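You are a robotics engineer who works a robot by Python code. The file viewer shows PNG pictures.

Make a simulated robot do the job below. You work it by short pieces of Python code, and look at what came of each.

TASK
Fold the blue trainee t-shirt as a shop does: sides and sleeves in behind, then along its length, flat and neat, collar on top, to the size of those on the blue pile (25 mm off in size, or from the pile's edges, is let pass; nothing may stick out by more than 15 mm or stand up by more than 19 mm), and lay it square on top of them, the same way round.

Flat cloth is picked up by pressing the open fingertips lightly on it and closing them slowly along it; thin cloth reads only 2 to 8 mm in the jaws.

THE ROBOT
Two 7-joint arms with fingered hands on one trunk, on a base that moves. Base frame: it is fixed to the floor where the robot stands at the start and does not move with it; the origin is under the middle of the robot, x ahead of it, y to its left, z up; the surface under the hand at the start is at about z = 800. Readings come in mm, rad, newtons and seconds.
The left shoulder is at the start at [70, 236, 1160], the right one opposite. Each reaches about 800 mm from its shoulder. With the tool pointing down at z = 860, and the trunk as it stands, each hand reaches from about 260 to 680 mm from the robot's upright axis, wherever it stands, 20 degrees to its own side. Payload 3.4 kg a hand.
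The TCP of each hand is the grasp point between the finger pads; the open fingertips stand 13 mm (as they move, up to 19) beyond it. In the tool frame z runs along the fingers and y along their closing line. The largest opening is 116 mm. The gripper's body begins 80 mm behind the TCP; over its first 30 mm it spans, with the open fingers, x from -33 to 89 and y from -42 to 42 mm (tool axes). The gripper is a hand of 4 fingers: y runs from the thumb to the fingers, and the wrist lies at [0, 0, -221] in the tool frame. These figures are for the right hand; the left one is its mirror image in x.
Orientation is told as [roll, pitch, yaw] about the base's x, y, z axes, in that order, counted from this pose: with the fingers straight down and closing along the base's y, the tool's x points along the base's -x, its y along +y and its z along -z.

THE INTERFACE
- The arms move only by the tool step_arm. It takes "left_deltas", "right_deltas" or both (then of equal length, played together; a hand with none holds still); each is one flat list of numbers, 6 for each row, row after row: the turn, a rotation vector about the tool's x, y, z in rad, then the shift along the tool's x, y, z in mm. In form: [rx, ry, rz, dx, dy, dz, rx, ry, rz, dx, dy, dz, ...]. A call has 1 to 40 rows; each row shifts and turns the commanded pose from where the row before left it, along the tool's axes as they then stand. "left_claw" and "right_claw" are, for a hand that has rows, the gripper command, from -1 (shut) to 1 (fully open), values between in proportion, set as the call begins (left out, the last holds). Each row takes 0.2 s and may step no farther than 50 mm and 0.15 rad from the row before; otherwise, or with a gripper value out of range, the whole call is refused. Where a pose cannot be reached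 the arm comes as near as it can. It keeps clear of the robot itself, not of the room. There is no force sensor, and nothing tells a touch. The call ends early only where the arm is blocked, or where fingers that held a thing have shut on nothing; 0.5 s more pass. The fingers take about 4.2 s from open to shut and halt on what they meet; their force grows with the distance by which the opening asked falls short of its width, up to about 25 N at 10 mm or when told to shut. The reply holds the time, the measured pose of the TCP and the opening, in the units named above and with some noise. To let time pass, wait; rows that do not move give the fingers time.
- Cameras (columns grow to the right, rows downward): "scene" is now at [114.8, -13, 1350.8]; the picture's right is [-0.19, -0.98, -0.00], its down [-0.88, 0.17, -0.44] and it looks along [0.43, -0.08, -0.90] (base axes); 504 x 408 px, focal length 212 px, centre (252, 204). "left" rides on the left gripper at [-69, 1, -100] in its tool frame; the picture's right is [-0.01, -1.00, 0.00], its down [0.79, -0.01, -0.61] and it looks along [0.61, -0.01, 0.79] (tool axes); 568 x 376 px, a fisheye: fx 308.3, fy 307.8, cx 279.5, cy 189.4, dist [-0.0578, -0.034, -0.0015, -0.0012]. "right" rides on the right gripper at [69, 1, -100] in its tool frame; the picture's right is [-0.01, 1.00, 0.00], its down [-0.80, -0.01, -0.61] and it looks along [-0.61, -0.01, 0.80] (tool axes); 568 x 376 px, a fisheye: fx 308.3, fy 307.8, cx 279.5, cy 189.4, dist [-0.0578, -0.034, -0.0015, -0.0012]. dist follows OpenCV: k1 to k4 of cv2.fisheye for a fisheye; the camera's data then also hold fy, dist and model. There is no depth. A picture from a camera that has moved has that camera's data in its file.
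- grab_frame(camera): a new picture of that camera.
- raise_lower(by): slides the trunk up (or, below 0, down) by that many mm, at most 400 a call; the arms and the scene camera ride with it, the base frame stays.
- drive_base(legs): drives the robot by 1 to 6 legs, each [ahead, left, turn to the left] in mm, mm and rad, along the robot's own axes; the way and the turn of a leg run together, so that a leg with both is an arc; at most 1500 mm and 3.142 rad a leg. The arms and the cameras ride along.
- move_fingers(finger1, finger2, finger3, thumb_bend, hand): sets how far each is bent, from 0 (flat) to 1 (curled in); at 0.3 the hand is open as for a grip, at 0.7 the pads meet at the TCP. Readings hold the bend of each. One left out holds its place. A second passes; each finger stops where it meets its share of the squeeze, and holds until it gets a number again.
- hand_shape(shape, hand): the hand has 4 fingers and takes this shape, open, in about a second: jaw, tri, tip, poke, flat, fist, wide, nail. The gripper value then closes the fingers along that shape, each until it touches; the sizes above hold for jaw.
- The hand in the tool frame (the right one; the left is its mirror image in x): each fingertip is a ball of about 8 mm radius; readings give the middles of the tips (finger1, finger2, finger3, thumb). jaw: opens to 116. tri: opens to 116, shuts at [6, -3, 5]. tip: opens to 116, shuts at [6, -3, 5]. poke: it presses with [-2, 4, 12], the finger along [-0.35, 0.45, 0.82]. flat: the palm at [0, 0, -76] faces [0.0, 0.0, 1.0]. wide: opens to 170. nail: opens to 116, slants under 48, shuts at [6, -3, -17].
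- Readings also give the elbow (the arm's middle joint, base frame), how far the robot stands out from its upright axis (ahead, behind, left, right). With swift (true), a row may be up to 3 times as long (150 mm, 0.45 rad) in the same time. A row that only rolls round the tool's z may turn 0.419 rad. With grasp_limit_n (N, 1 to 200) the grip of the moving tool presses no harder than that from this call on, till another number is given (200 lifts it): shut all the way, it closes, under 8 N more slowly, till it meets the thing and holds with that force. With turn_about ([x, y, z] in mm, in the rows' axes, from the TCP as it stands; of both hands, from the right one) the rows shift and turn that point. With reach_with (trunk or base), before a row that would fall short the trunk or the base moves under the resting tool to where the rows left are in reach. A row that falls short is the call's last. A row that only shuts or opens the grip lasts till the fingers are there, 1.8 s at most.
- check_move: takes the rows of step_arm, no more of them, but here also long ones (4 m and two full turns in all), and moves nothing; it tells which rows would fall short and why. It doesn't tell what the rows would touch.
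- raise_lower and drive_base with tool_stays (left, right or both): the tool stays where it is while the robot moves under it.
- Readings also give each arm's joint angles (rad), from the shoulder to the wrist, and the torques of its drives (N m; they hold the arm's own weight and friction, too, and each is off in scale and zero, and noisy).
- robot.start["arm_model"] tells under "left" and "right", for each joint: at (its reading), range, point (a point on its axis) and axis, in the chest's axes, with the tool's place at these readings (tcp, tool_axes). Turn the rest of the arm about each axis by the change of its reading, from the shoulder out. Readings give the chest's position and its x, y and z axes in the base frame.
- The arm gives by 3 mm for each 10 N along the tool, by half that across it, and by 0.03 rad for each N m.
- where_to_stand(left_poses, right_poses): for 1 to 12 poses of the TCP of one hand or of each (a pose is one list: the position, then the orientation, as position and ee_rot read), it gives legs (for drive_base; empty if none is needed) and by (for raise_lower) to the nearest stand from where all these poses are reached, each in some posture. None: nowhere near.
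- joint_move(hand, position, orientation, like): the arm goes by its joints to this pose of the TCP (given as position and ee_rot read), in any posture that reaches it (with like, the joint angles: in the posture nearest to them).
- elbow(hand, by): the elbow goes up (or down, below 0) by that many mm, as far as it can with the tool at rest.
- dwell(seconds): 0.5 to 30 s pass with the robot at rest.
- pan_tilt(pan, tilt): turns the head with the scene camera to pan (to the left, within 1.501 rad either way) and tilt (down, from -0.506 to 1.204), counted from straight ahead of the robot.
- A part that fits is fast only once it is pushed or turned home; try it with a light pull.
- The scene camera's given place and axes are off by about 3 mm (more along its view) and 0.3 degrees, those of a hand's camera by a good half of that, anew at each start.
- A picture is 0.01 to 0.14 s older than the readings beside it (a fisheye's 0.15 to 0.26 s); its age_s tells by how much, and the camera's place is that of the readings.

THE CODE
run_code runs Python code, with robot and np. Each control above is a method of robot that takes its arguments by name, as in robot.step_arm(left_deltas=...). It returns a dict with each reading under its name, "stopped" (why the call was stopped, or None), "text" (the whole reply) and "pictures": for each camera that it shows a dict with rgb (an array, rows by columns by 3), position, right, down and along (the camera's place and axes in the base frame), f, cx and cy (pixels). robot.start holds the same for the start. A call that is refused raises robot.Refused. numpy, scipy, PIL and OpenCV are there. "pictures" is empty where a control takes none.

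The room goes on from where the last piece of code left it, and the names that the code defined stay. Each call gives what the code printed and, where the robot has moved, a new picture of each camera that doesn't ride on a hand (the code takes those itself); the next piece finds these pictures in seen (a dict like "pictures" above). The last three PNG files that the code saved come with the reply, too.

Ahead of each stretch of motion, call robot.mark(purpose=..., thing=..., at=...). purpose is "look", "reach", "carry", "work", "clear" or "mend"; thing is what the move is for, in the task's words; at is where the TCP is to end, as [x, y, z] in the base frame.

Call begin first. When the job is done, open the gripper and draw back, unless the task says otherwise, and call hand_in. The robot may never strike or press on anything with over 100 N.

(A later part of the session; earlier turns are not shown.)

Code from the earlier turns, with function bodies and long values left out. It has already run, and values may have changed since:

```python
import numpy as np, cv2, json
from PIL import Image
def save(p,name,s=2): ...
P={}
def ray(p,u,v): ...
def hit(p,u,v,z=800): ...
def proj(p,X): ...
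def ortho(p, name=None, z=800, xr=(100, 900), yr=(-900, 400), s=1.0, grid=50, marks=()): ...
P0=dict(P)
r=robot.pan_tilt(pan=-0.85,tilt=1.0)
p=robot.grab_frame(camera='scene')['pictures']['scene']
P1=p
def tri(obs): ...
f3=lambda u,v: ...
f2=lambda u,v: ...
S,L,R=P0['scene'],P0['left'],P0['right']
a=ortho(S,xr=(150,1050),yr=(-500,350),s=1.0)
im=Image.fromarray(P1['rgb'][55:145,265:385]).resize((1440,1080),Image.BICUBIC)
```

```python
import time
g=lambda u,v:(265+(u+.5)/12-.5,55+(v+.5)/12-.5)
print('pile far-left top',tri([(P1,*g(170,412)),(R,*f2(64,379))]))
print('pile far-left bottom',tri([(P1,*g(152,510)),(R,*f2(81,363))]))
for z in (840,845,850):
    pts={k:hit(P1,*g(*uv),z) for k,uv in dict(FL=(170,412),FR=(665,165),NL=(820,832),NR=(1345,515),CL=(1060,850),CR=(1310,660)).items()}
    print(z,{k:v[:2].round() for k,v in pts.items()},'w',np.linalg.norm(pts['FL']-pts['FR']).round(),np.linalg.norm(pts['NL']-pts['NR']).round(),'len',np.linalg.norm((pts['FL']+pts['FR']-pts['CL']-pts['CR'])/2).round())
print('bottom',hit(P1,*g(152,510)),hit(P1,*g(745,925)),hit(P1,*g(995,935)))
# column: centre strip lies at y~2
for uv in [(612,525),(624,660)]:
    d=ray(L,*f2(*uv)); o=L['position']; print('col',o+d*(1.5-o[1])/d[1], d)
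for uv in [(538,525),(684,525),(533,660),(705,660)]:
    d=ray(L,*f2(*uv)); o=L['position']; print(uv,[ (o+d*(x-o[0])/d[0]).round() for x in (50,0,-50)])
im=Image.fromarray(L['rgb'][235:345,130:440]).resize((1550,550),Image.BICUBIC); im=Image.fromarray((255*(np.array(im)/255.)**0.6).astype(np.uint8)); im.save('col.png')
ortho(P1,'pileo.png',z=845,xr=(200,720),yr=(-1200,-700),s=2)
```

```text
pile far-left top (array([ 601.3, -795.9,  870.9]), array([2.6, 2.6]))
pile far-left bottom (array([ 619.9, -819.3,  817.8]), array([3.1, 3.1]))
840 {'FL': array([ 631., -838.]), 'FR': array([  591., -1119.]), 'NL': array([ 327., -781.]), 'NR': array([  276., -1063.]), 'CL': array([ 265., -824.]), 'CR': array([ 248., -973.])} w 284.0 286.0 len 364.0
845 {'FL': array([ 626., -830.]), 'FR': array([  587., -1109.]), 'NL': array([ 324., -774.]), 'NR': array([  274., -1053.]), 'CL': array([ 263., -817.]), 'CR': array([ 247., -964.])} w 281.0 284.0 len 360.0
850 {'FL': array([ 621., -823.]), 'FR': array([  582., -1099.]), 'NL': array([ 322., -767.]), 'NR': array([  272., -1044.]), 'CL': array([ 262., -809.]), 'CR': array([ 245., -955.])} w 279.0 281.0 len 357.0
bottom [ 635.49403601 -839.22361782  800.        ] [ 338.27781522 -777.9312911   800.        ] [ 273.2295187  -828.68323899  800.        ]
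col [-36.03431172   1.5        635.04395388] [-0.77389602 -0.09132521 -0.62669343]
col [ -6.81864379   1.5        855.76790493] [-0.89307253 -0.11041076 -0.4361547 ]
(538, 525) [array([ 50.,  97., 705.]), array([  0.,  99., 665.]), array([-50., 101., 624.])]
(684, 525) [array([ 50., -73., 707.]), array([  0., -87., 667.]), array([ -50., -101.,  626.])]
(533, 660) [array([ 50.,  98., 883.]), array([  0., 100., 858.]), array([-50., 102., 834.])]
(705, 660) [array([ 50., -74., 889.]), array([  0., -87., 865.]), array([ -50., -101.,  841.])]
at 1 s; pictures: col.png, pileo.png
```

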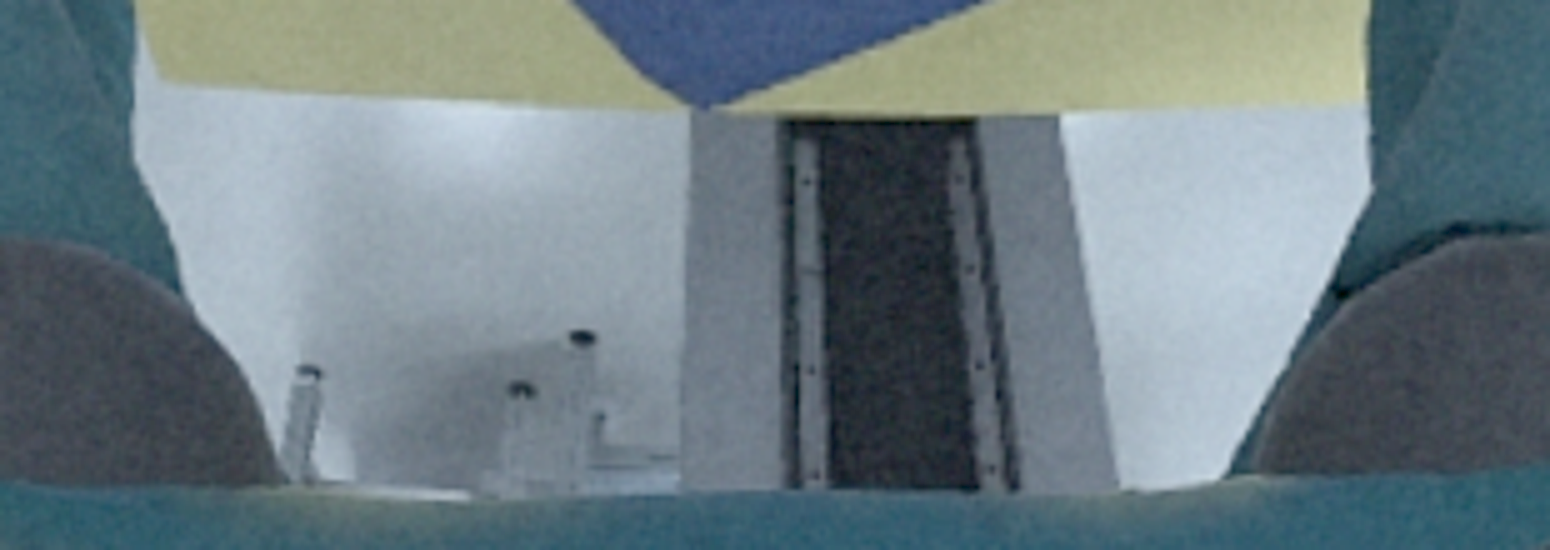

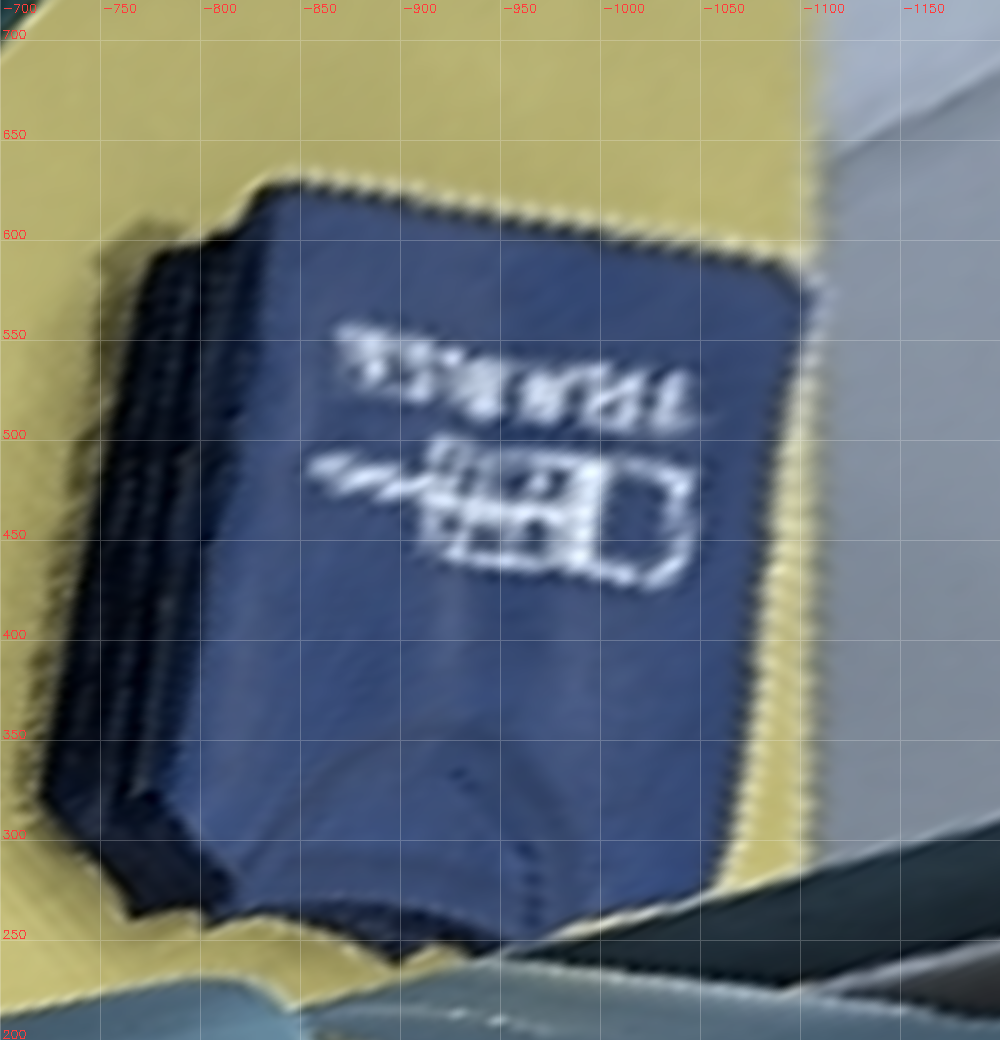

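```python
from scipy.spatial.transform import Rotation as Ro, Slerp
from scipy.optimize import least_squares
AM=robot.start['arm_model']
R0=np.diag([-1.,1,-1])
def Rrpy(r,p,y): return Ro.from_euler('xyz',[r,p,y]).as_matrix()@R0
def rpy(R): return Ro.from_matrix(R@R0.T).as_euler('xyz')
def Rax(a,t): return Ro.from_rotvec(np.array(a,float)/np.linalg.norm(a)*t).as_matrix()
def _rod(a,t):
    K=np.array([[0,-a[2],a[1]],[a[2],0,-a[0]],[-a[1],a[0],0]]); return np.eye(3)+np.sin(t)*K+(1-np.cos(t))*K@K
_M={h:dict(at=np.array(AM[h]['at']),pt=np.array(AM[h]['point']),ax=np.array(AM[h]['axis'])/np.linalg.norm(AM[h]['axis'],axis=1)[:,None],rg=np.array(AM[h]['range']),tcp=np.array(AM[h]['tcp']),R=np.array(AM[h]['tool_axes']).T) for h in AM}
def fk(h,q):
    m=_M[h]; R=np.eye(3); t=np.zeros(3); pts=[];axs=[]
    for i in range(7):
        pts.append(R@m['pt'][i]+t); axs.append(R@m['ax'][i])
        Ri=_rod(m['ax'][i],q[i]-m['at'][i]); ti=m['pt'][i]-Ri@m['pt'][i]
        t=R@ti+t; R=R@Ri
    return R@m['tcp']+t,R@m['R'],np.array(pts),np.array(axs)
def ik(h,pos,R,stand,q0,it=80):
    # stand=(x,y,heading,chest z)
    Rc=Rax([0,0,1],stand[2]); c=np.array([stand[0],stand[1],stand[3]])+Rc@np.array([3.4,-4.8,0])
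    p=Rc.T@(np.array(pos)-c); Rt=Rc.T@R; q=np.array(q0,float); rg=_M[h]['rg']; mid=rg.mean(1); half=(rg[:,1]-rg[:,0])/2
    for k in range(it):
        t,Rq,pts,axs=fk(h,q); e=np.r_[p-t,200*Ro.from_matrix(Rt@Rq.T).as_rotvec()]
        J=np.vstack([np.cross(axs,t-pts).T,200*axs.T])
        s=(q-mid)/half; W=np.diag(1/(1+30*s**8))
        Ji=W@J.T@np.linalg.inv(J@W@J.T+25*np.eye(6)); dq=Ji@e
        if k<it-15: dq+=(np.eye(7)-Ji@J)@(-0.15*s**7)
        dq*=min(1,0.2/(np.abs(dq).max()+1e-9)); q=np.clip(q+dq,rg[:,0]+0.03,rg[:,1]-0.03)
    t,Rq,pts,axs=fk(h,q); err=np.linalg.norm(np.r_[p-t,200*Ro.from_matrix(Rt@Rq.T).as_rotvec()])
    return q,err,Rc@pts[3]+c
st=r
def tool(yaw,tilt=0,tdir=0):
    # yaw in deg; fingers lean by tilt deg toward base direction tdir (deg)
    d=np.radians(tdir); return Rax([np.sin(d),-np.cos(d),0],np.radians(tilt))@Rrpy(0,0,np.radians(yaw))
def trial(h,seq,q=None):
    q=np.array(st[h+'_joint angles']) if q is None else q
    for pos,R,stand in seq:
        q,e,el=ik(h,pos,R,stand,q); print(h,np.round(pos),stand,'err %.1f'%e,q.round(2),'elbow',el.round())
    return q
A=(-150,-170,0,1200); B=(70,-170,-0.15,1160)
trial('left',[([390,0,1050],tool(45),A),([243,85,816],tool(90),A),([55,85,830],tool(90),A),([234,85,990],tool(90),A),([234,85,990],tool(90),B),([420,85,830],tool(90,35,180),B),([705,75,816],tool(90),B),([516,75,990],tool(90),B),([330,75,830],tool(90,35,0),A)])
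trial('right',[([300,-450,1050],tool(-45),A),([340,-410,816],tool(-90),A),([150,-410,830],tool(-90),A),([234,-410,880],tool(-90),A),([234,-410,880],tool(-90),B),([300,-410,830],tool(-90,35,180),B),([590,-415,816],tool(-90),B),([516,-415,880],tool(-90),B),([450,-415,830],tool(-90,35,0),A)])
print(robot.where_to_stand(left_poses=[[915,75,816,0,0,1.57]],right_poses=[[780,-415,816,0,0,-1.57]])['text'])
print(robot.where_to_stand(left_poses=[[705,75,816,0,0,1.57]],right_poses=[[590,-415,816,0,0,-1.57]])['text'])
print(robot.where_to_stand(left_poses=[[243,85,816,0,0,1.57],[55,85,830,0,0,1.57]],right_poses=[[340,-410,816,0,0,-1.57],[150,-410,830,0,0,-1.57]])['text'])
```

```text
left [ 390    0 1050] (-150, -170, 0, 1200) err 0.0 [ 1.91  0.58 -1.86  1.4  -1.28  1.53 -0.02] elbow [ 152.  190. 1274.]
left [243  85 816] (-150, -170, 0, 1200) err 0.0 [ 1.16  1.13 -1.63  1.99 -1.92  1.25  0.93] elbow [  50.  297. 1141.]
left [ 55  85 830] (-150, -170, 0, 1200) err 78.5 [ 0.69  1.6  -1.52  2.48 -2.33  1.19  1.2 ] elbow [ -66.  337. 1186.]
left [234  85 990] (-150, -170, 0, 1200) err 0.0 [ 1.78  1.25 -1.76  2.2  -1.51  1.54  0.94] elbow [  32.  313. 1219.]
left [234  85 990] (70, -170, -0.15, 1160) err 167.8 [ 2.03  2.54 -1.3   2.48 -1.1   1.98  0.58] elbow [  13.  254. 1073.]
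left [420  85 830] (70, -170, -0.15, 1160) err 0.0 [ 1.44  1.17 -1.88  1.81 -1.3   1.61  0.74] elbow [ 337.  269. 1134.]
left [705  75 816] (70, -170, -0.15, 1160) err 0.0 [ 1.36  0.66 -1.61  0.89 -1.59  1.33  0.39] elbow [ 421.  159. 1110.]
left [516  75 990] (70, -170, -0.15, 1160) err 0.0 [ 1.97  1.32 -1.85  2.06 -1.43  1.63  0.88] elbow [ 302.  291. 1190.]
left [330  75 830] (-150, -170, 0, 1200) err 0.0 [ 1.17  1.15 -1.78  2.09 -2.68  0.95  1.38] elbow [  44.  301. 1141.]
right [ 300 -450 1050] (-150, -170, 0, 1200) err 0.0 [-0.67  2.23  0.68  1.87  2.03 -1.34 -0.12] elbow [  50. -615. 1329.]
right [ 340 -410  816] (-150, -170, 0, 1200) err 75.9 [-1.12  2.54  0.53  1.59  1.99 -0.73  0.72] elbow [ 141. -554. 1280.]
right [ 150 -410  830] (-150, -170, 0, 1200) err 0.0 [-0.99  2.37  0.3   2.36  1.24 -0.7   1.47] elbow [ 103. -595. 1289.]
right [ 234 -410  880] (-150, -170, 0, 1200) err 0.0 [-0.92  2.37  0.46  2.14  1.69 -0.83  1.05] elbow [  98. -592. 1304.]
right [ 234 -410  880] (70, -170, -0.15, 1160) err 264.0 [ 0.45  2.14 -0.71  2.48  1.44 -1.05  1.05] elbow [  31. -650. 1288.]
right [ 300 -410  830] (70, -170, -0.15, 1160) err 21.9 [-1.12  2.54  0.58  2.02  2.2  -1.13  0.74] elbow [ 300. -592. 1241.]
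right [ 590 -415  816] (70, -170, -0.15, 1160) err 149.7 [-1.12  2.54  0.75  1.38  2.05 -0.93  0.58] elbow [ 302. -589. 1245.]
right [ 516 -415  880] (70, -170, -0.15, 1160) err 10.3 [-1.12  2.54  0.82  1.74  1.89 -1.05  0.78] elbow [ 302. -588. 1246.]
right [ 450 -415  830] (-150, -170, 0, 1200) err 102.8 [-1.12  2.54  0.47  1.63  0.75 -0.45  1.82] elbow [ 140. -555. 1279.]
legs: None
by: None
legs: [[150.0, -75.0, 0.0], [0.0, 0.0, -0.262]]
by: 0.0
legs: []
by: 100.0
at 1 s; pictures: scene
```

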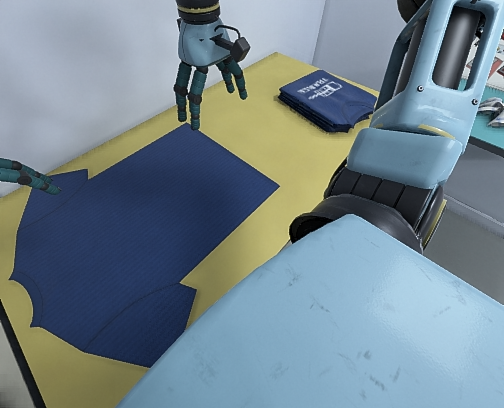

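```python
def wts(l=None,r=None):
    kw={}
    if l: kw['left_poses']=l
    if r: kw['right_poses']=r
    o=robot.where_to_stand(**kw); return o['legs'],o['by']
for x in (680,720,760,800,840,880):
    print(x,wts([[x,75,816,0,0,1.57]],[[x-115,-415,816,0,0,-1.57]]))
print('collar end',wts([[270,220,816,0,0,0]],[[480,220,816,0,0,0]]))
print('hem end',wts([[270,-420,816,0,0,0]],[[480,-420,816,0,0,0]]))
print('pile',wts([[290,-800,870,0,0,1.4],[600,-850,1150,0,0,1.4]],[[260,-1010,870,0,0,1.4],[570,-1060,1150,0,0,1.4]]))
for h in ('left','right'):
    for q4 in (0.035,0.3,1,2,2.3,2.5):
        q=_M[h]['at'].copy(); q[3]=q4; t,R,p,a=fk(h,q); print(h,q4,np.linalg.norm(p[5]-p[1]).round())
```

```text
680 ([[150.0, 0.0, 0.0], [0.0, 0.0, -0.262]], 0.0)
720 ([[150.0, -75.0, 0.0], [0.0, 0.0, -0.262]], -100.0)
760 ([[150.0, -150.0, 0.0], [0.0, 0.0, -0.262]], -100.0)
800 ([[150.0, -150.0, 0.0], [0.0, 0.0, -0.262]], -100.0)
840 (None, None)
880 (None, None)
collar end ([[75.0, 150.0, 0.0]], 0.0)
hem end ([[0.0, -300.0, 0.0]], 0.0)
pile ([[150.0, -825.0, 0.0]], 200.0)
left 0.035 578.0
left 0.3 579.0
left 1 534.0
left 2 361.0
left 2.3 289.0
left 2.5 238.0
right 0.035 578.0
right 0.3 579.0
right 1 534.0
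right 2 361.0
right 2.3 289.0
right 2.5 238.0
at 1 s; pictures: scene
```

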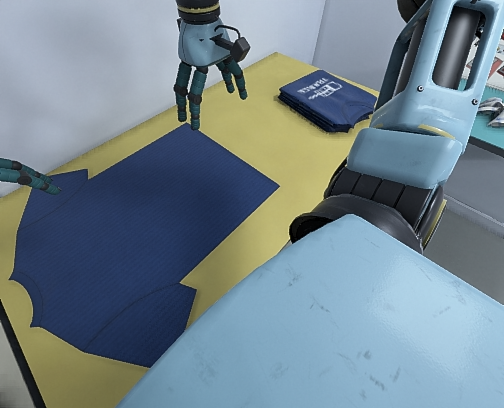

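```python
def show(o,keys=None):
    global st
    st=o
    print('t',o['time_s'],'stopped',o['stopped'],'base',o['robot x, y, heading'],'chest',o['chest position'])
    for h in ('left','right'):
        print(' ',h,o[h+'_position'],o[h+'_ee_rot'],'w',o[h+'_grip_width'],'q',np.round(o[h+'_joint angles'],2).tolist(),'el',o[h+'_elbow'])
def cam(c):
    return robot.grab_frame(camera=c)['pictures'][c]
robot.mark(purpose='reach',thing='near sleeve and hem corner of the t-shirt',at=[243,85,816])
show(robot.drive_base(legs=[[-105,-264,0]]))
show(robot.raise_lower(by=90))
show(robot.pan_tilt(pan=0.0,tilt=1.12))
S2=cam('scene'); save(S2,'s.png',3)
ortho(S2,'o.png',xr=(100,1000),yr=(-1200,350),s=1.0)
```

```text
t 4.4 stopped None base [-104.6, -262.6, -0.003] chest [-99.0, -261.9, 1160.3]
  left [435.0, -183.0, 1054.1] [0.002, 0.002, 0.002] w 115.9 q [1.86, 0.33, -1.63, 1.24, -1.33, 1.69, -0.66] el [225.0, 38.0, 1234.0]
  right [311.7, -562.6, 1114.2] [0.002, 0.002, 0.002] w 115.9 q [-0.33, 2.18, 0.62, 1.87, 2.18, -1.59, -0.98] el [44.0, -712.0, 1314.0]
t 6.1 stopped None base [-104.5, -262.6, -0.003] chest [-98.4, -261.9, 1251.4]
  left [435.7, -182.9, 1143.4] [0.002, 0.002, 0.002] w 115.9 q [1.85, 0.33, -1.63, 1.24, -1.33, 1.69, -0.66] el [226.0, 38.0, 1324.0]
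  right [312.4, -562.6, 1203.2] [0.002, 0.002, 0.002] w 115.9 q [-0.33, 2.17, 0.62, 1.88, 2.18, -1.59, -0.98] el [45.0, -712.0, 1404.0]
t 7.7 stopped None base [-104.5, -262.7, -0.003] chest [-98.6, -261.9, 1251.4]
  left [435.4, -182.8, 1144.1] [0.002, 0.002, 0.002] w 115.9 q [1.85, 0.33, -1.63, 1.24, -1.33, 1.69, -0.66] el [226.0, 38.0, 1324.0]
  right [312.1, -562.5, 1203.9] [0.002, 0.002, 0.002] w 115.9 q [-0.33, 2.17, 0.62, 1.87, 2.18, -1.59, -0.98] el [44.0, -712.0, 1404.0]
at 8 s; pictures: scene, s.png, o.png
```

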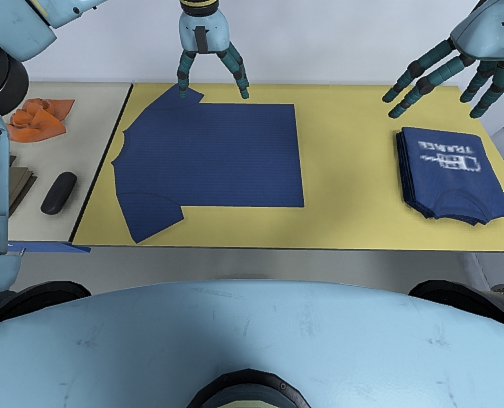

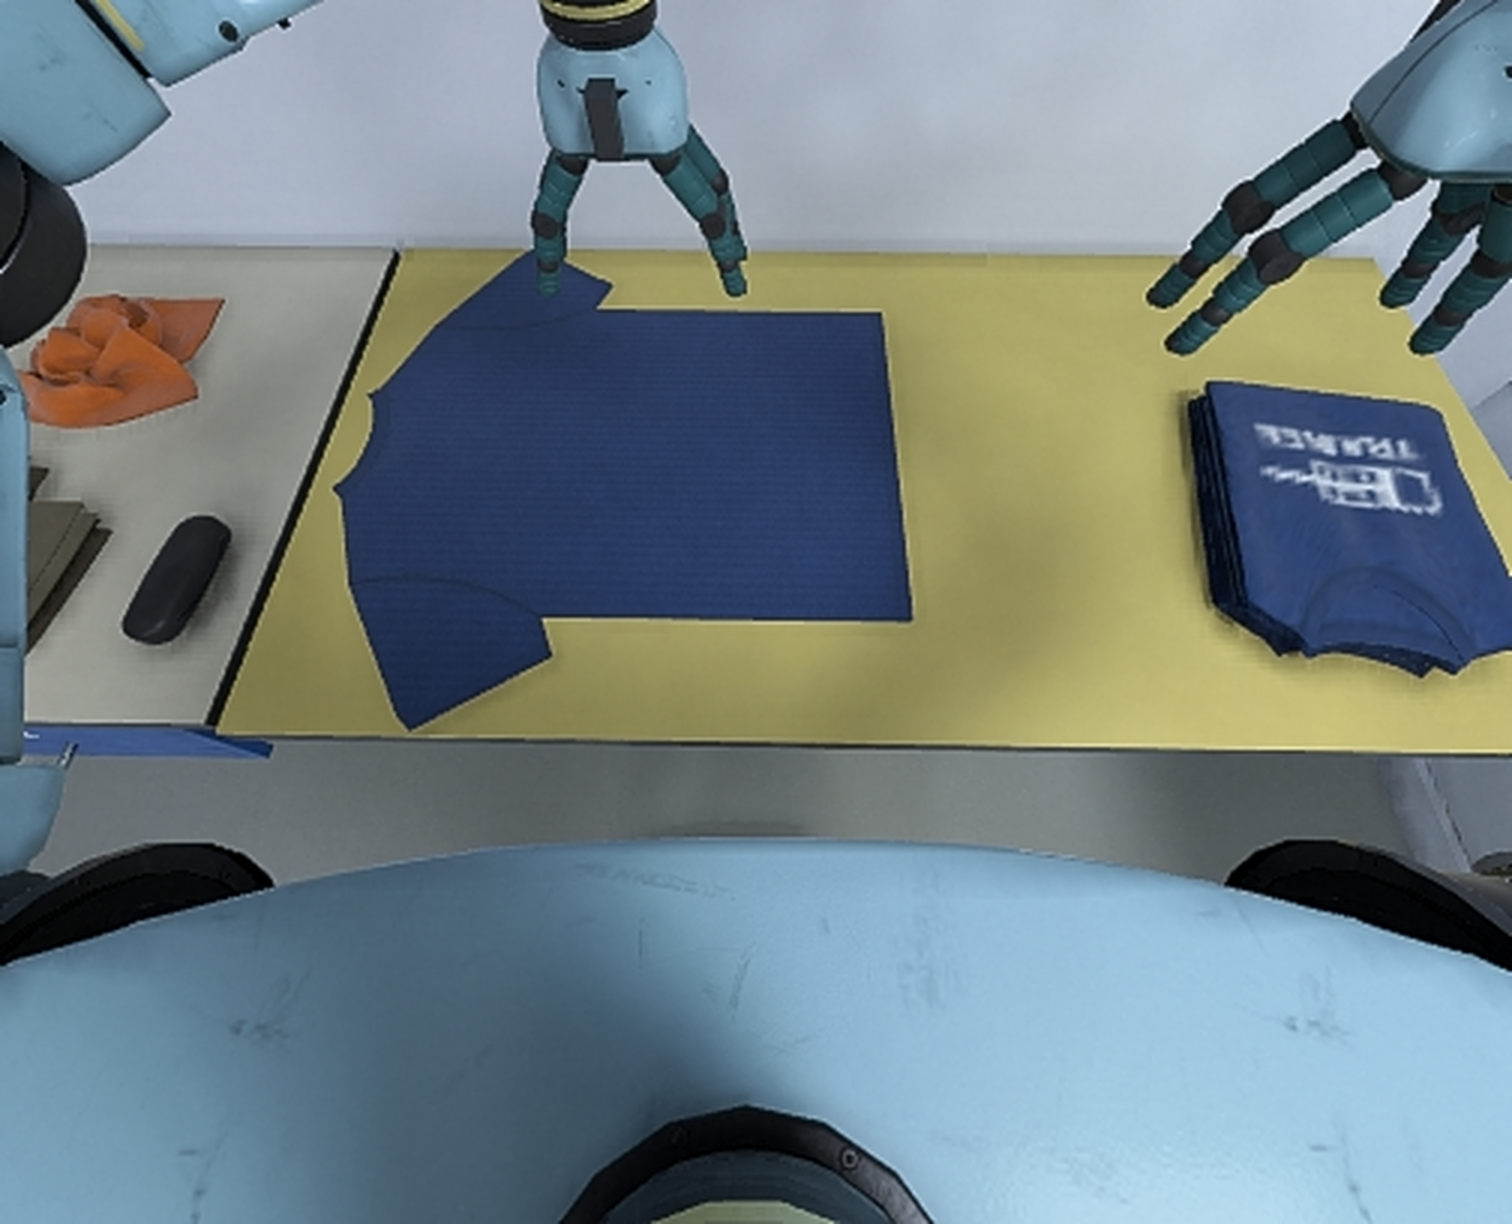

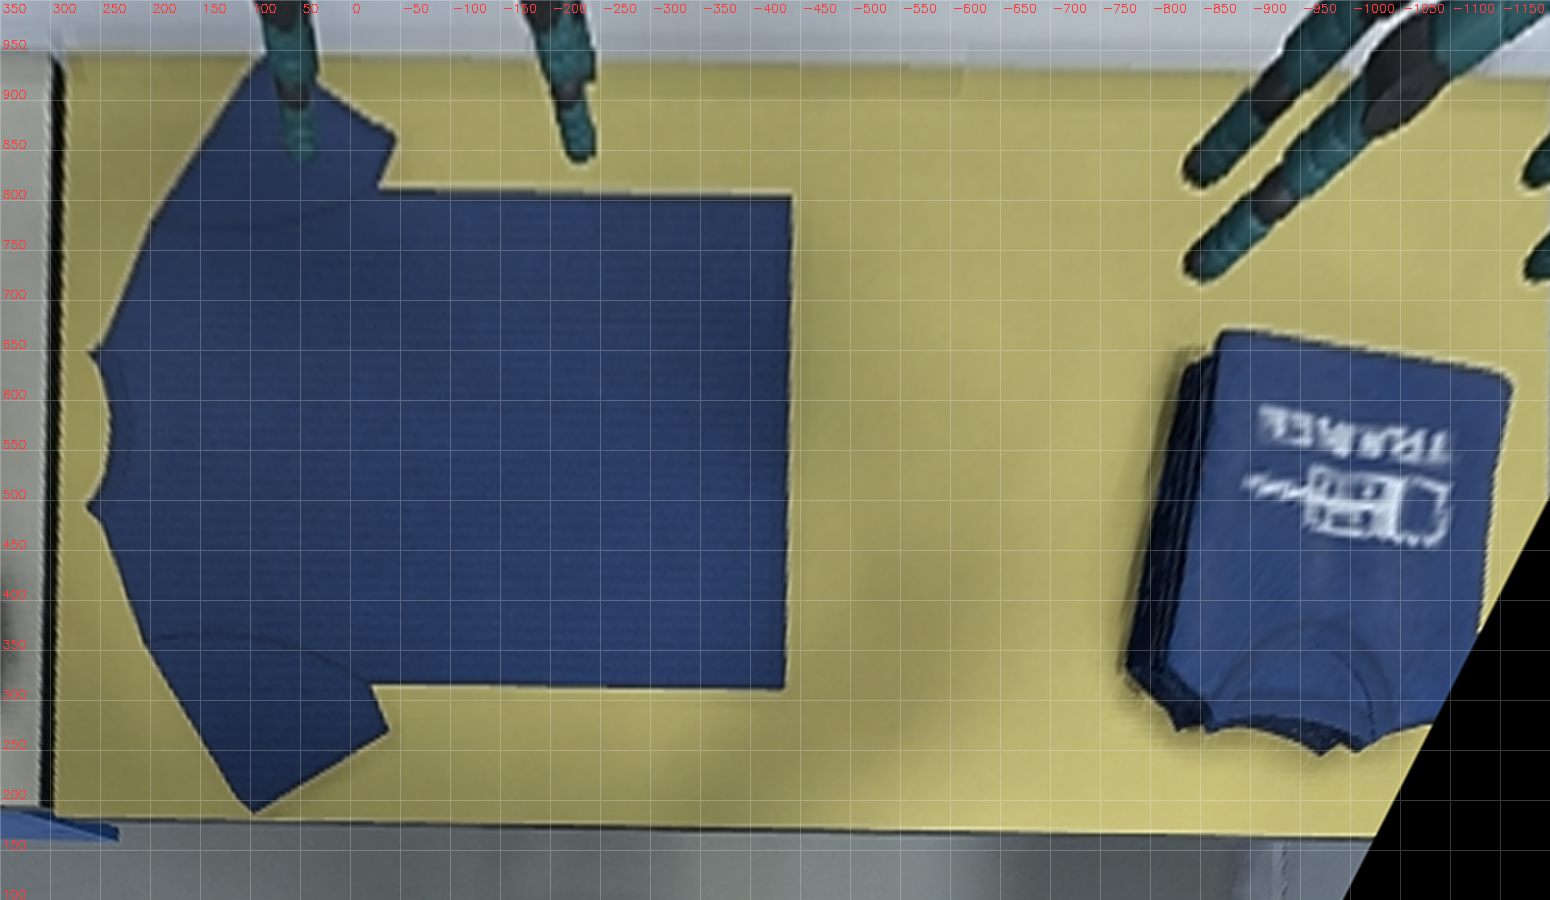

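```python
im=Image.fromarray(S2['rgb'][118:238,384:504]).resize((1200,1200),Image.BICUBIC); im=Image.fromarray((255*(np.array(im)/255.)**0.7).astype(np.uint8)); im.save('pile2.png')
# height of the pile's top by matching the print in two views
best=[]
for z in np.arange(825,865,2.):
    a=ortho(P1,z=z,xr=(400,600),yr=(-1070,-840),grid=0).astype(float).mean(2); b=ortho(S2,z=z,xr=(400,600),yr=(-1070,-840),grid=0).astype(float).mean(2)
    a=cv2.GaussianBlur(a,(0,0),3); b=cv2.GaussianBlur(b,(0,0),3)
    best.append((z,round(np.corrcoef(a.ravel(),b.ravel())[0,1],3)))
print(best)
def meas(h,o=None):
    o=o or st; return np.array(o[h+'_position'],float),Rrpy(*o[h+'_ee_rot'])
def torows(p0,Ra,path):
    rows=[]; p=np.array(p0,float); R=Ra
    for q,Rq in path:
        rows+=list(Ro.from_matrix(R.T@Rq).as_rotvec())+list(R.T@(np.array(q)-p)); p=np.array(q,float); R=Rq
    return [float(x) for x in rows]
from scipy.interpolate import PchipInterpolator, CubicSpline
def ease(n,a=0.25):
    t=(np.arange(n)+.5)/n; v=np.clip(np.minimum(t,1-t)/a,0,1)+0.08; return np.cumsum(v)/v.sum()
def spline(keys,n,ts=None,a=0.25):
    # keys: list of (pos,R); returns n poses along a smooth path
    Pk=np.array([k[0] for k in keys],float)
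    if ts is None:
        d=np.r_[0,np.cumsum(np.linalg.norm(np.diff(Pk,axis=0),axis=1)+1e-3)]; ts=d/d[-1]
    f=PchipInterpolator(ts,Pk); sl=Slerp(ts,Ro.from_matrix([k[1] for k in keys]))
    return [(f(t),sl(min(t,1)).as_matrix()) for t in ease(n,a)]
pl=spline([meas('left'),([270,60,960],tool(80)),([240,86,870],tool(90))],18)
pr=spline([meas('right'),([335,-425,960],tool(-80)),([338,-408,870],tool(-90))],18)
print(robot.check_move(left_deltas=torows(*meas('left'),pl),right_deltas=torows(*meas('right'),pr))['text'])
A=(-104.5,-262.7,0,1251)
q=trial('right',[([335,-415,950],tool(-90),A),([338,-408,816],tool(-90),A),([208,-408,835],tool(-90),A),([294,-408,880],tool(-90),A),([378,-408,830],tool(-90,20,180),A)],q=[1.2,1.0,-1.5,1.8,1.3,-1.3,0.8])
q=trial('left',[([240,86,870],tool(90),A),([240,86,816],tool(90),A),([110,86,835],tool(90),A),([200,86,915],tool(90),A),([294,86,980],tool(90),A),([475,86,830],tool(90),A)])
```

```text
[(np.float64(825.0), np.float64(0.582)), (np.float64(827.0), np.float64(0.584)), (np.float64(829.0), np.float64(0.585)), (np.float64(831.0), np.float64(0.595)), (np.float64(833.0), np.float64(0.619)), (np.float64(835.0), np.float64(0.653)), (np.float64(837.0), np.float64(0.691)), (np.float64(839.0), np.float64(0.728)), (np.float64(841.0), np.float64(0.765)), (np.float64(843.0), np.float64(0.8)), (np.float64(845.0), np.float64(0.832)), (np.float64(847.0), np.float64(0.859)), (np.float64(849.0), np.float64(0.879)), (np.float64(851.0), np.float64(0.89)), (np.float64(853.0), np.float64(0.893)), (np.float64(855.0), np.float64(0.89)), (np.float64(857.0), np.float64(0.881)), (np.float64(859.0), np.float64(0.864)), (np.float64(861.0), np.float64(0.843)), (np.float64(863.0), np.float64(0.818))]
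right hand would fall short: row 14, 15, 16, 17 (row 14: joint 1, 2 at its end (1 is at the shoulder); short by 11.0 mm and 0.017 rad; another posture of the arm reaches the last pose; with reach_with the robot looks for a place from which the rows are in reach)
left fingertips at the last pose, as now bent (base frame): [[173.0, 105.0, 865.0], [173.0, 67.0, 865.0], [305.0, 68.0, 865.0], [305.0, 106.0, 865.0]]
right fingertips at the last pose, as now bent (base frame): [[403.0, -389.0, 866.0], [403.0, -427.0, 866.0], [271.0, -427.0, 866.0], [271.0, -389.0, 866.0]]
right [ 335 -415  950] (-104.5, -262.7, 0, 1251) err 0.0 [ 1.46  0.77 -1.7   1.88  1.44 -1.41  1.12] elbow [ 181. -672. 1225.]
right [ 338 -408  816] (-104.5, -262.7, 0, 1251) err 0.0 [ 1.06  0.64 -1.59  1.62  1.14 -1.28  1.05] elbow [ 172. -643. 1136.]
right [ 208 -408  835] (-104.5, -262.7, 0, 1251) err 0.0 [ 0.95  0.86 -1.63  2.15  0.93 -1.37  1.37] elbow [ 128. -691. 1134.]
right [ 294 -408  880] (-104.5, -262.7, 0, 1251) err 0.0 [ 1.2   0.78 -1.64  1.94  1.2  -1.37  1.21] elbow [ 165. -675. 1173.]
right [ 378 -408  830] (-104.5, -262.7, 0, 1251) err 0.0 [ 1.22  0.31 -1.71  0.93  1.65 -1.46  0.62] elbow [ 217. -560. 1156.]
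left [240  86 870] (-104.5, -262.7, 0, 1251) err 0.0 [ 0.99  1.48 -1.52  2.1  -1.9   1.15  0.69] elbow [  12.  239. 1223.]
left [240  86 816] (-104.5, -262.7, 0, 1251) err 0.0 [ 0.83  1.38 -1.49  1.97 -1.99  1.05  0.7 ] elbow [  27.  233. 1199.]
left [110  86 835] (-104.5, -262.7, 0, 1251) err 0.0 [ 0.52  1.74 -1.47  2.38 -2.25  0.86  0.91] elbow [ -41.  244. 1269.]
left [200  86 915] (-104.5, -262.7, 0, 1251) err 0.0 [ 0.69  1.68 -1.17  2.31 -1.84  1.17  0.71] elbow [ -28.  244. 1262.]
left [294  86 980] (-104.5, -262.7, 0, 1251) err 0.0 [ 1.18  1.43 -1.31  2.04 -1.68  1.48  0.61] elbow [  31.  236. 1232.]
left [475  86 830] (-104.5, -262.7, 0, 1251) err 0.0 [ 1.16  0.59 -1.47  0.73 -1.7   1.23  0.14] elbow [ 189.   99. 1157.]
at 8 s; pictures: scene, pile2.png
```

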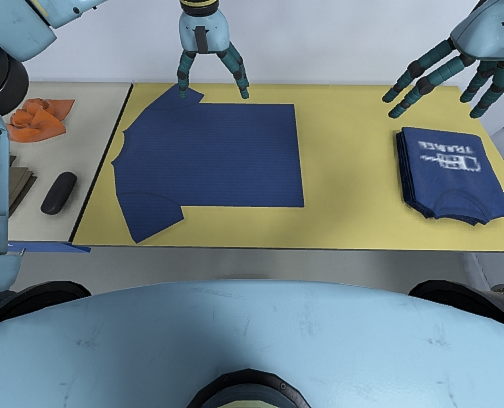

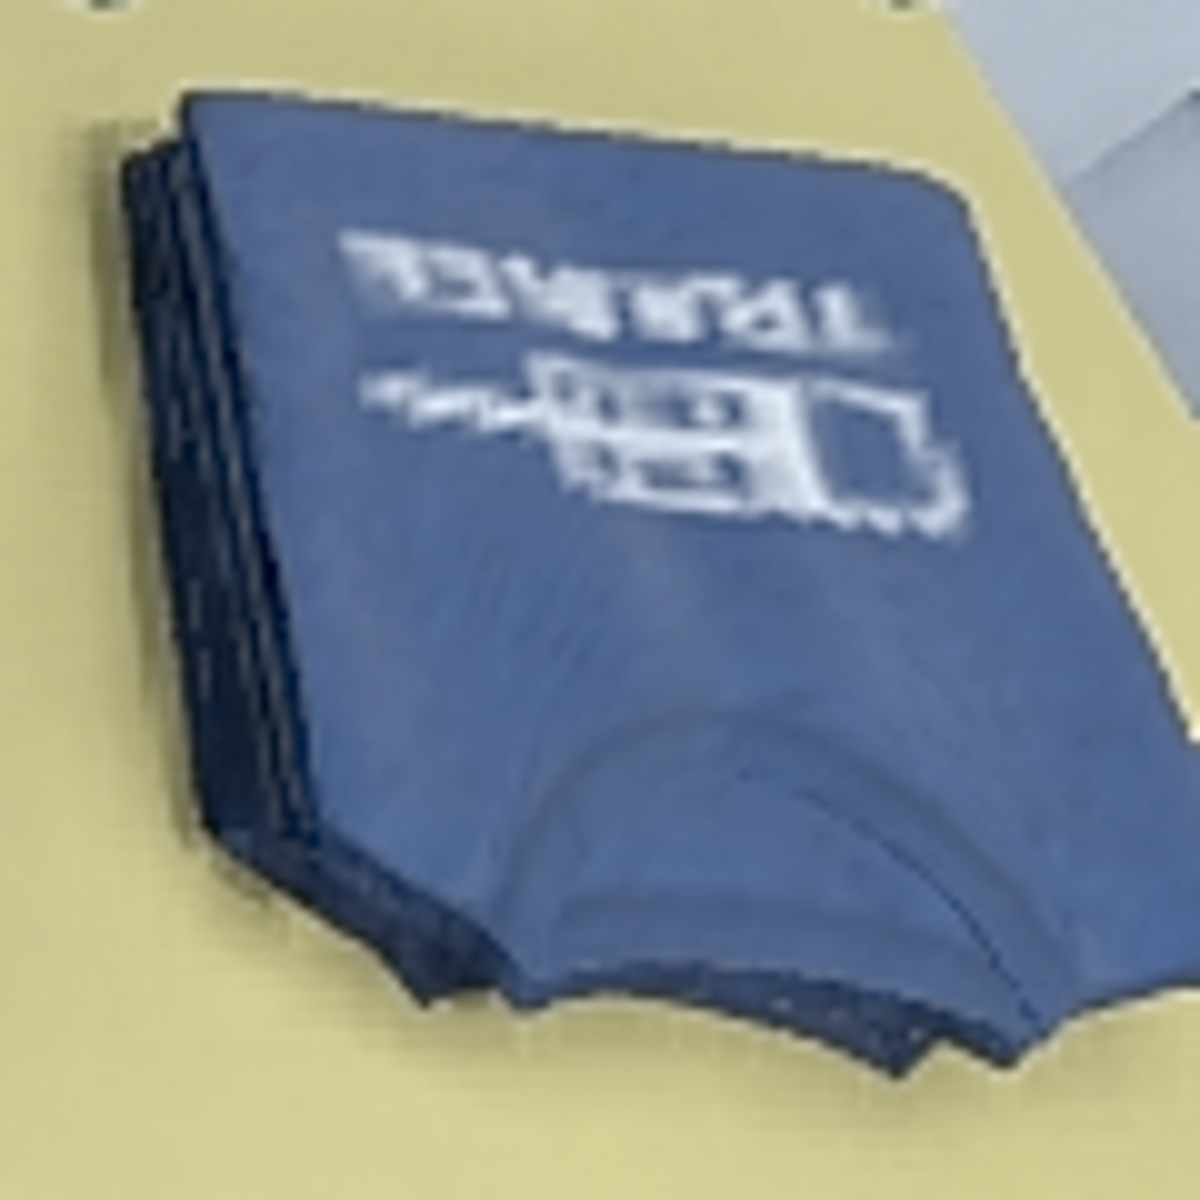

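```python
g2=lambda u,v:(384+(u+.5)/10-.5,118+(v+.5)/10-.5)
for z in (846,850):
    pts={k:hit(S2,*g2(*uv),z) for k,uv in dict(FL=(182,90),FR=(960,178),NL=(315,825),CL=(522,1012),CR=(1012,1072)).items()}
    print(z,{k:v[:2].round() for k,v in pts.items()},'w',np.linalg.norm(pts['FL']-pts['FR']).round(),'collar',np.linalg.norm(pts['CL']-pts['CR']).round(),'len',np.linalg.norm((pts['FL']+pts['FR']-pts['CL']-pts['CR'])/2).round())
robot.mark(purpose='reach',thing='near hem corner of the t-shirt',at=[338,-408,816])
show(robot.joint_move(hand='right',position=[337,-410,940],orientation=[0,0,-np.pi/2],like=[1.43,0.77,-1.7,1.88,1.4,-1.4,1.12]))
R1=cam('right'); save(R1,'r.png',2)
```

```text
846 {'FL': array([ 623., -827.]), 'FR': array([  579., -1101.]), 'NL': array([ 313., -774.]), 'CL': array([ 249., -816.]), 'CR': array([ 230., -954.])} w 277.0 collar 140.0 len 370.0
850 {'FL': array([ 619., -824.]), 'FR': array([  576., -1095.]), 'NL': array([ 310., -771.]), 'CL': array([ 248., -812.]), 'CR': array([ 229., -949.])} w 275.0 collar 139.0 len 368.0
t 11.4 stopped None base [-104.5, -262.7, -0.003] chest [-98.1, -261.3, 1251.2]
  left [435.5, -182.3, 1144.2] [0.002, 0.002, 0.002] w 115.9 q [1.85, 0.34, -1.63, 1.24, -1.33, 1.69, -0.66] el [225.0, 38.0, 1324.0]
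  right [337.1, -410.5, 939.5] [0.0, 0.0, -1.567] w 115.9 q [1.39, 0.78, -1.64, 1.89, 1.38, -1.43, 1.12] el [179.0, -668.0, 1211.0]
at 11 s; pictures: scene, r.png
```

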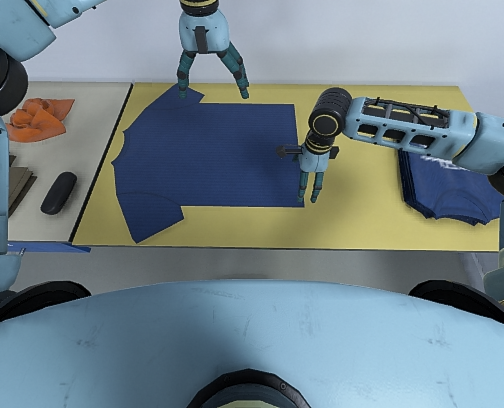

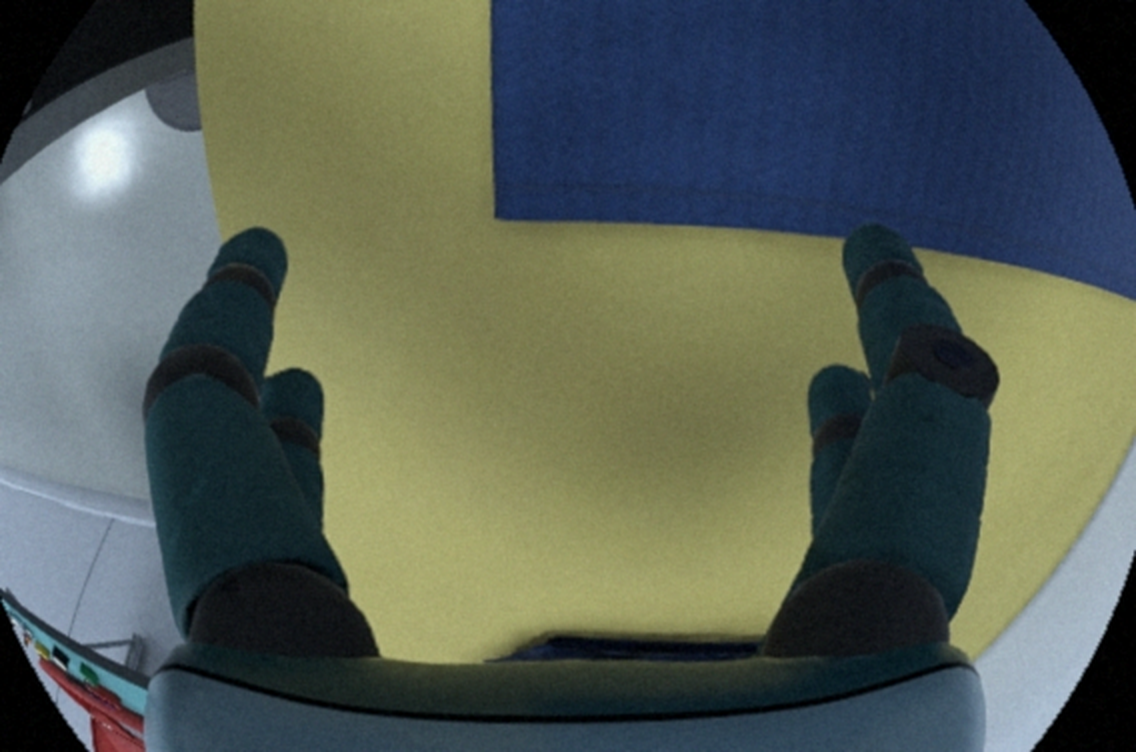

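```python
cmd={}
def sync(*hs):
    for h in hs or ('left','right'): cmd[h]=meas(h)
claw=lambda w: float(np.clip(2*w/116.-1,-1,1))
def play(left=None,right=None,lw=None,rw=None,check=True,quiet=False,**kw):
    a={}
    if left: a['left_deltas']=torows(*cmd['left'],left)
    if right: a['right_deltas']=torows(*cmd['right'],right)
    if check:
        t=robot.check_move(**a)['text']
        if 'short' in t and 'would fall short' in t: print(t); raise RuntimeError('would fall short')
    if lw is not None: a['left_claw']=claw(lw)
    if rw is not None: a['right_claw']=claw(rw)
    o=robot.step_arm(**a,**kw)
    if left: cmd['left']=(np.array(left[-1][0],float),left[-1][1])
    if right: cmd['right']=(np.array(right[-1][0],float),right[-1][1])
    global st; st=o
    if not quiet: show(o)
    elif o['stopped']: print('STOPPED',o['stopped'])
    return o
print('hem corner',hit(R1,*f2(495,219),802), tri([(R1,*f2(495,219)),(L,*f2(1049,402))]))
sync()
robot.mark(purpose='reach',thing='near sleeve tip and hem corner of the t-shirt',at=[240,86,816])
pl=spline([cmd['left'],([270,60,960],tool(80)),([240,86,860],tool(90))],18)
pr=spline([cmd['right'],([338,-408,860],tool(-90))],18)
o=play(pl,pr,lw=42,rw=42)
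print(o['left_fingertips'],o['right_fingertips'],o['left_joint torques'],o['right_joint torques'])
L2=cam('left'); R2=cam('right'); save(L2,'l.png'); save(R2,'r.png')
```

```text
hem corner [ 309.6808755 -438.7212363  802.       ] (array([ 312.1, -439.1,  804.9]), array([2.6, 2.6]))
t 16.2 stopped None base [-104.5, -262.7, -0.003] chest [-99.4, -259.9, 1251.2]
  left [238.8, 85.7, 860.4] [-0.005, 0.004, 1.569] w 42.6 q [1.39, 1.46, -1.97, 2.11, -1.92, 1.09, 0.74] el [21.0, 244.0, 1230.0]
  right [338.3, -407.2, 861.1] [-0.002, 0.0, -1.576] w 42.1 q [1.25, 0.71, -1.7, 1.75, 1.26, -1.29, 1.1] el [181.0, -653.0, 1176.0]
[[-18.9, 29.5, 5.1], [18.7, 28.7, 4.9], [18.5, -29.4, 5.0], [-18.6, -28.6, 4.2]] [[18.9, 28.9, 4.6], [-18.6, 29.7, 5.1], [-19.2, -28.4, 4.9], [19.6, -28.7, 4.4]] [6.69, 2.13, 4.98, 0.8, -0.07, 0.15, 0.08] [12.11, 1.47, 6.13, 1.56, 0.02, 0.08, -0.03]
at 16 s; pictures: scene, l.png, r.png
```

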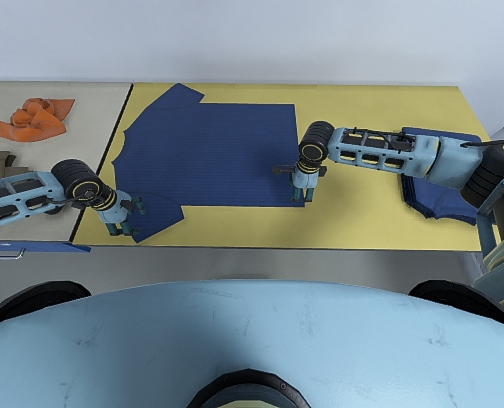

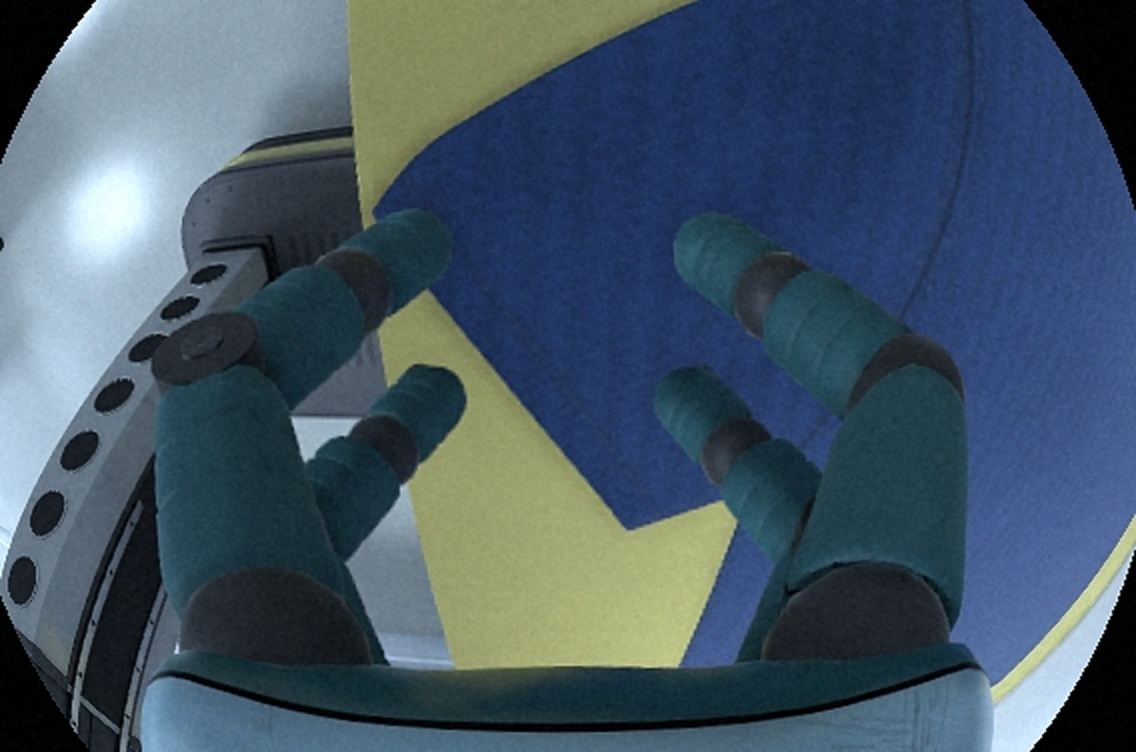

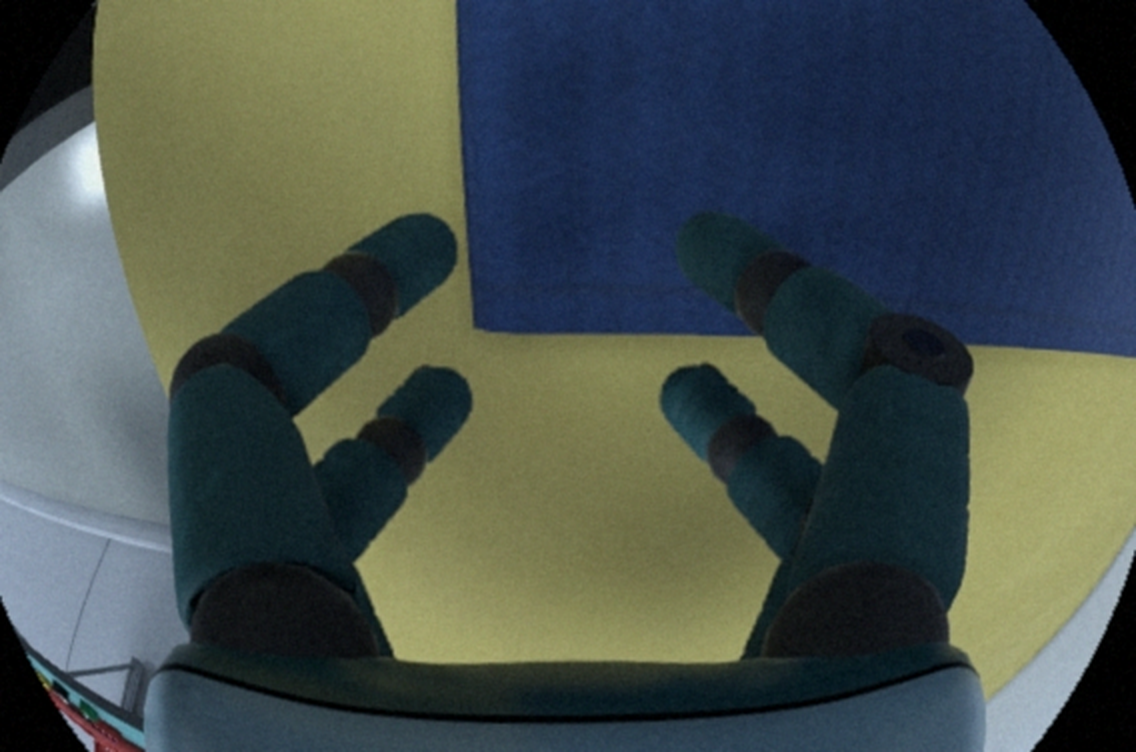

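```python
print('hem corner',tri([(R1,*f2(495,219)),(R2,*f2(474,329))]),hit(R2,*f2(474,329),802))
print('sleeve tip',tri([(L,*f2(541,514)),(L2,*f2(372,211))]),hit(L2,*f2(372,211),802))
print('sleeve low',tri([(L,*f2(706,449)),(L2,*f2(629,530))]),hit(L2,*f2(629,530),802))
print('table edge',[hit(L2,*f2(*uv),800).round(1) for uv in [(349,10),(365,230),(390,385),(453,660)]],[hit(R2,*f2(*uv),800).round(1) for uv in [(93,50),(110,230),(165,385)]],[hit(R1,*f2(*uv),800).round(1) for uv in [(194,20),(217,230)]])
def tips(h,o=None):
    o=o or st; p,R=meas(h,o); return [p+R@np.array(t) for t in o[h+'_fingertips']]
a=ortho(L2,z=802,xr=(160,340),yr=(0,180),s=4,grid=20,marks=tips('left'))
b=ortho(R2,z=802,xr=(260,440),yr=(-500,-320),s=4,grid=20,marks=tips('right'))
Image.fromarray(np.hstack([a,b])).save('o.png')
def crop(p,u0,v0,u1,v1,s=6,gam=0.7):
    im=np.array(Image.fromarray(p['rgb'][v0:v1,u0:u1]).resize(((u1-u0)*s,(v1-v0)*s),Image.BICUBIC)); return (255*(im/255.)**gam).astype(np.uint8)
Image.fromarray(crop(R2,190,90,400,220,6)).save('c.png')
```

```text
hem corner (array([ 310.8, -437.4,  805.6]), array([0.7, 0.7])) [ 310.88270127 -439.93465652  802.        ]
sleeve tip (array([185.4,  90.7, 801.1]), array([0.8, 0.8])) [186.0968351   91.87124352 802.        ]
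sleeve low (array([268.8, -43.9, 804.9]), array([0.2, 0.2])) [269.30660082 -47.82641521 802.        ]
table edge [array([183.7, 152.6, 800. ]), array([182.5,  85.1, 800. ]), array([181.9,  27.3, 800. ]), array([ 177.6, -182.1,  800. ])] [array([ 178.2, -316.3,  800. ]), array([ 175.3, -391.3,  800. ]), array([ 177. , -462.4,  800. ])] [array([ 176.3, -324.4,  800. ]), array([ 173.1, -433.9,  800. ])]
at 16 s; pictures: o.png, c.png
```

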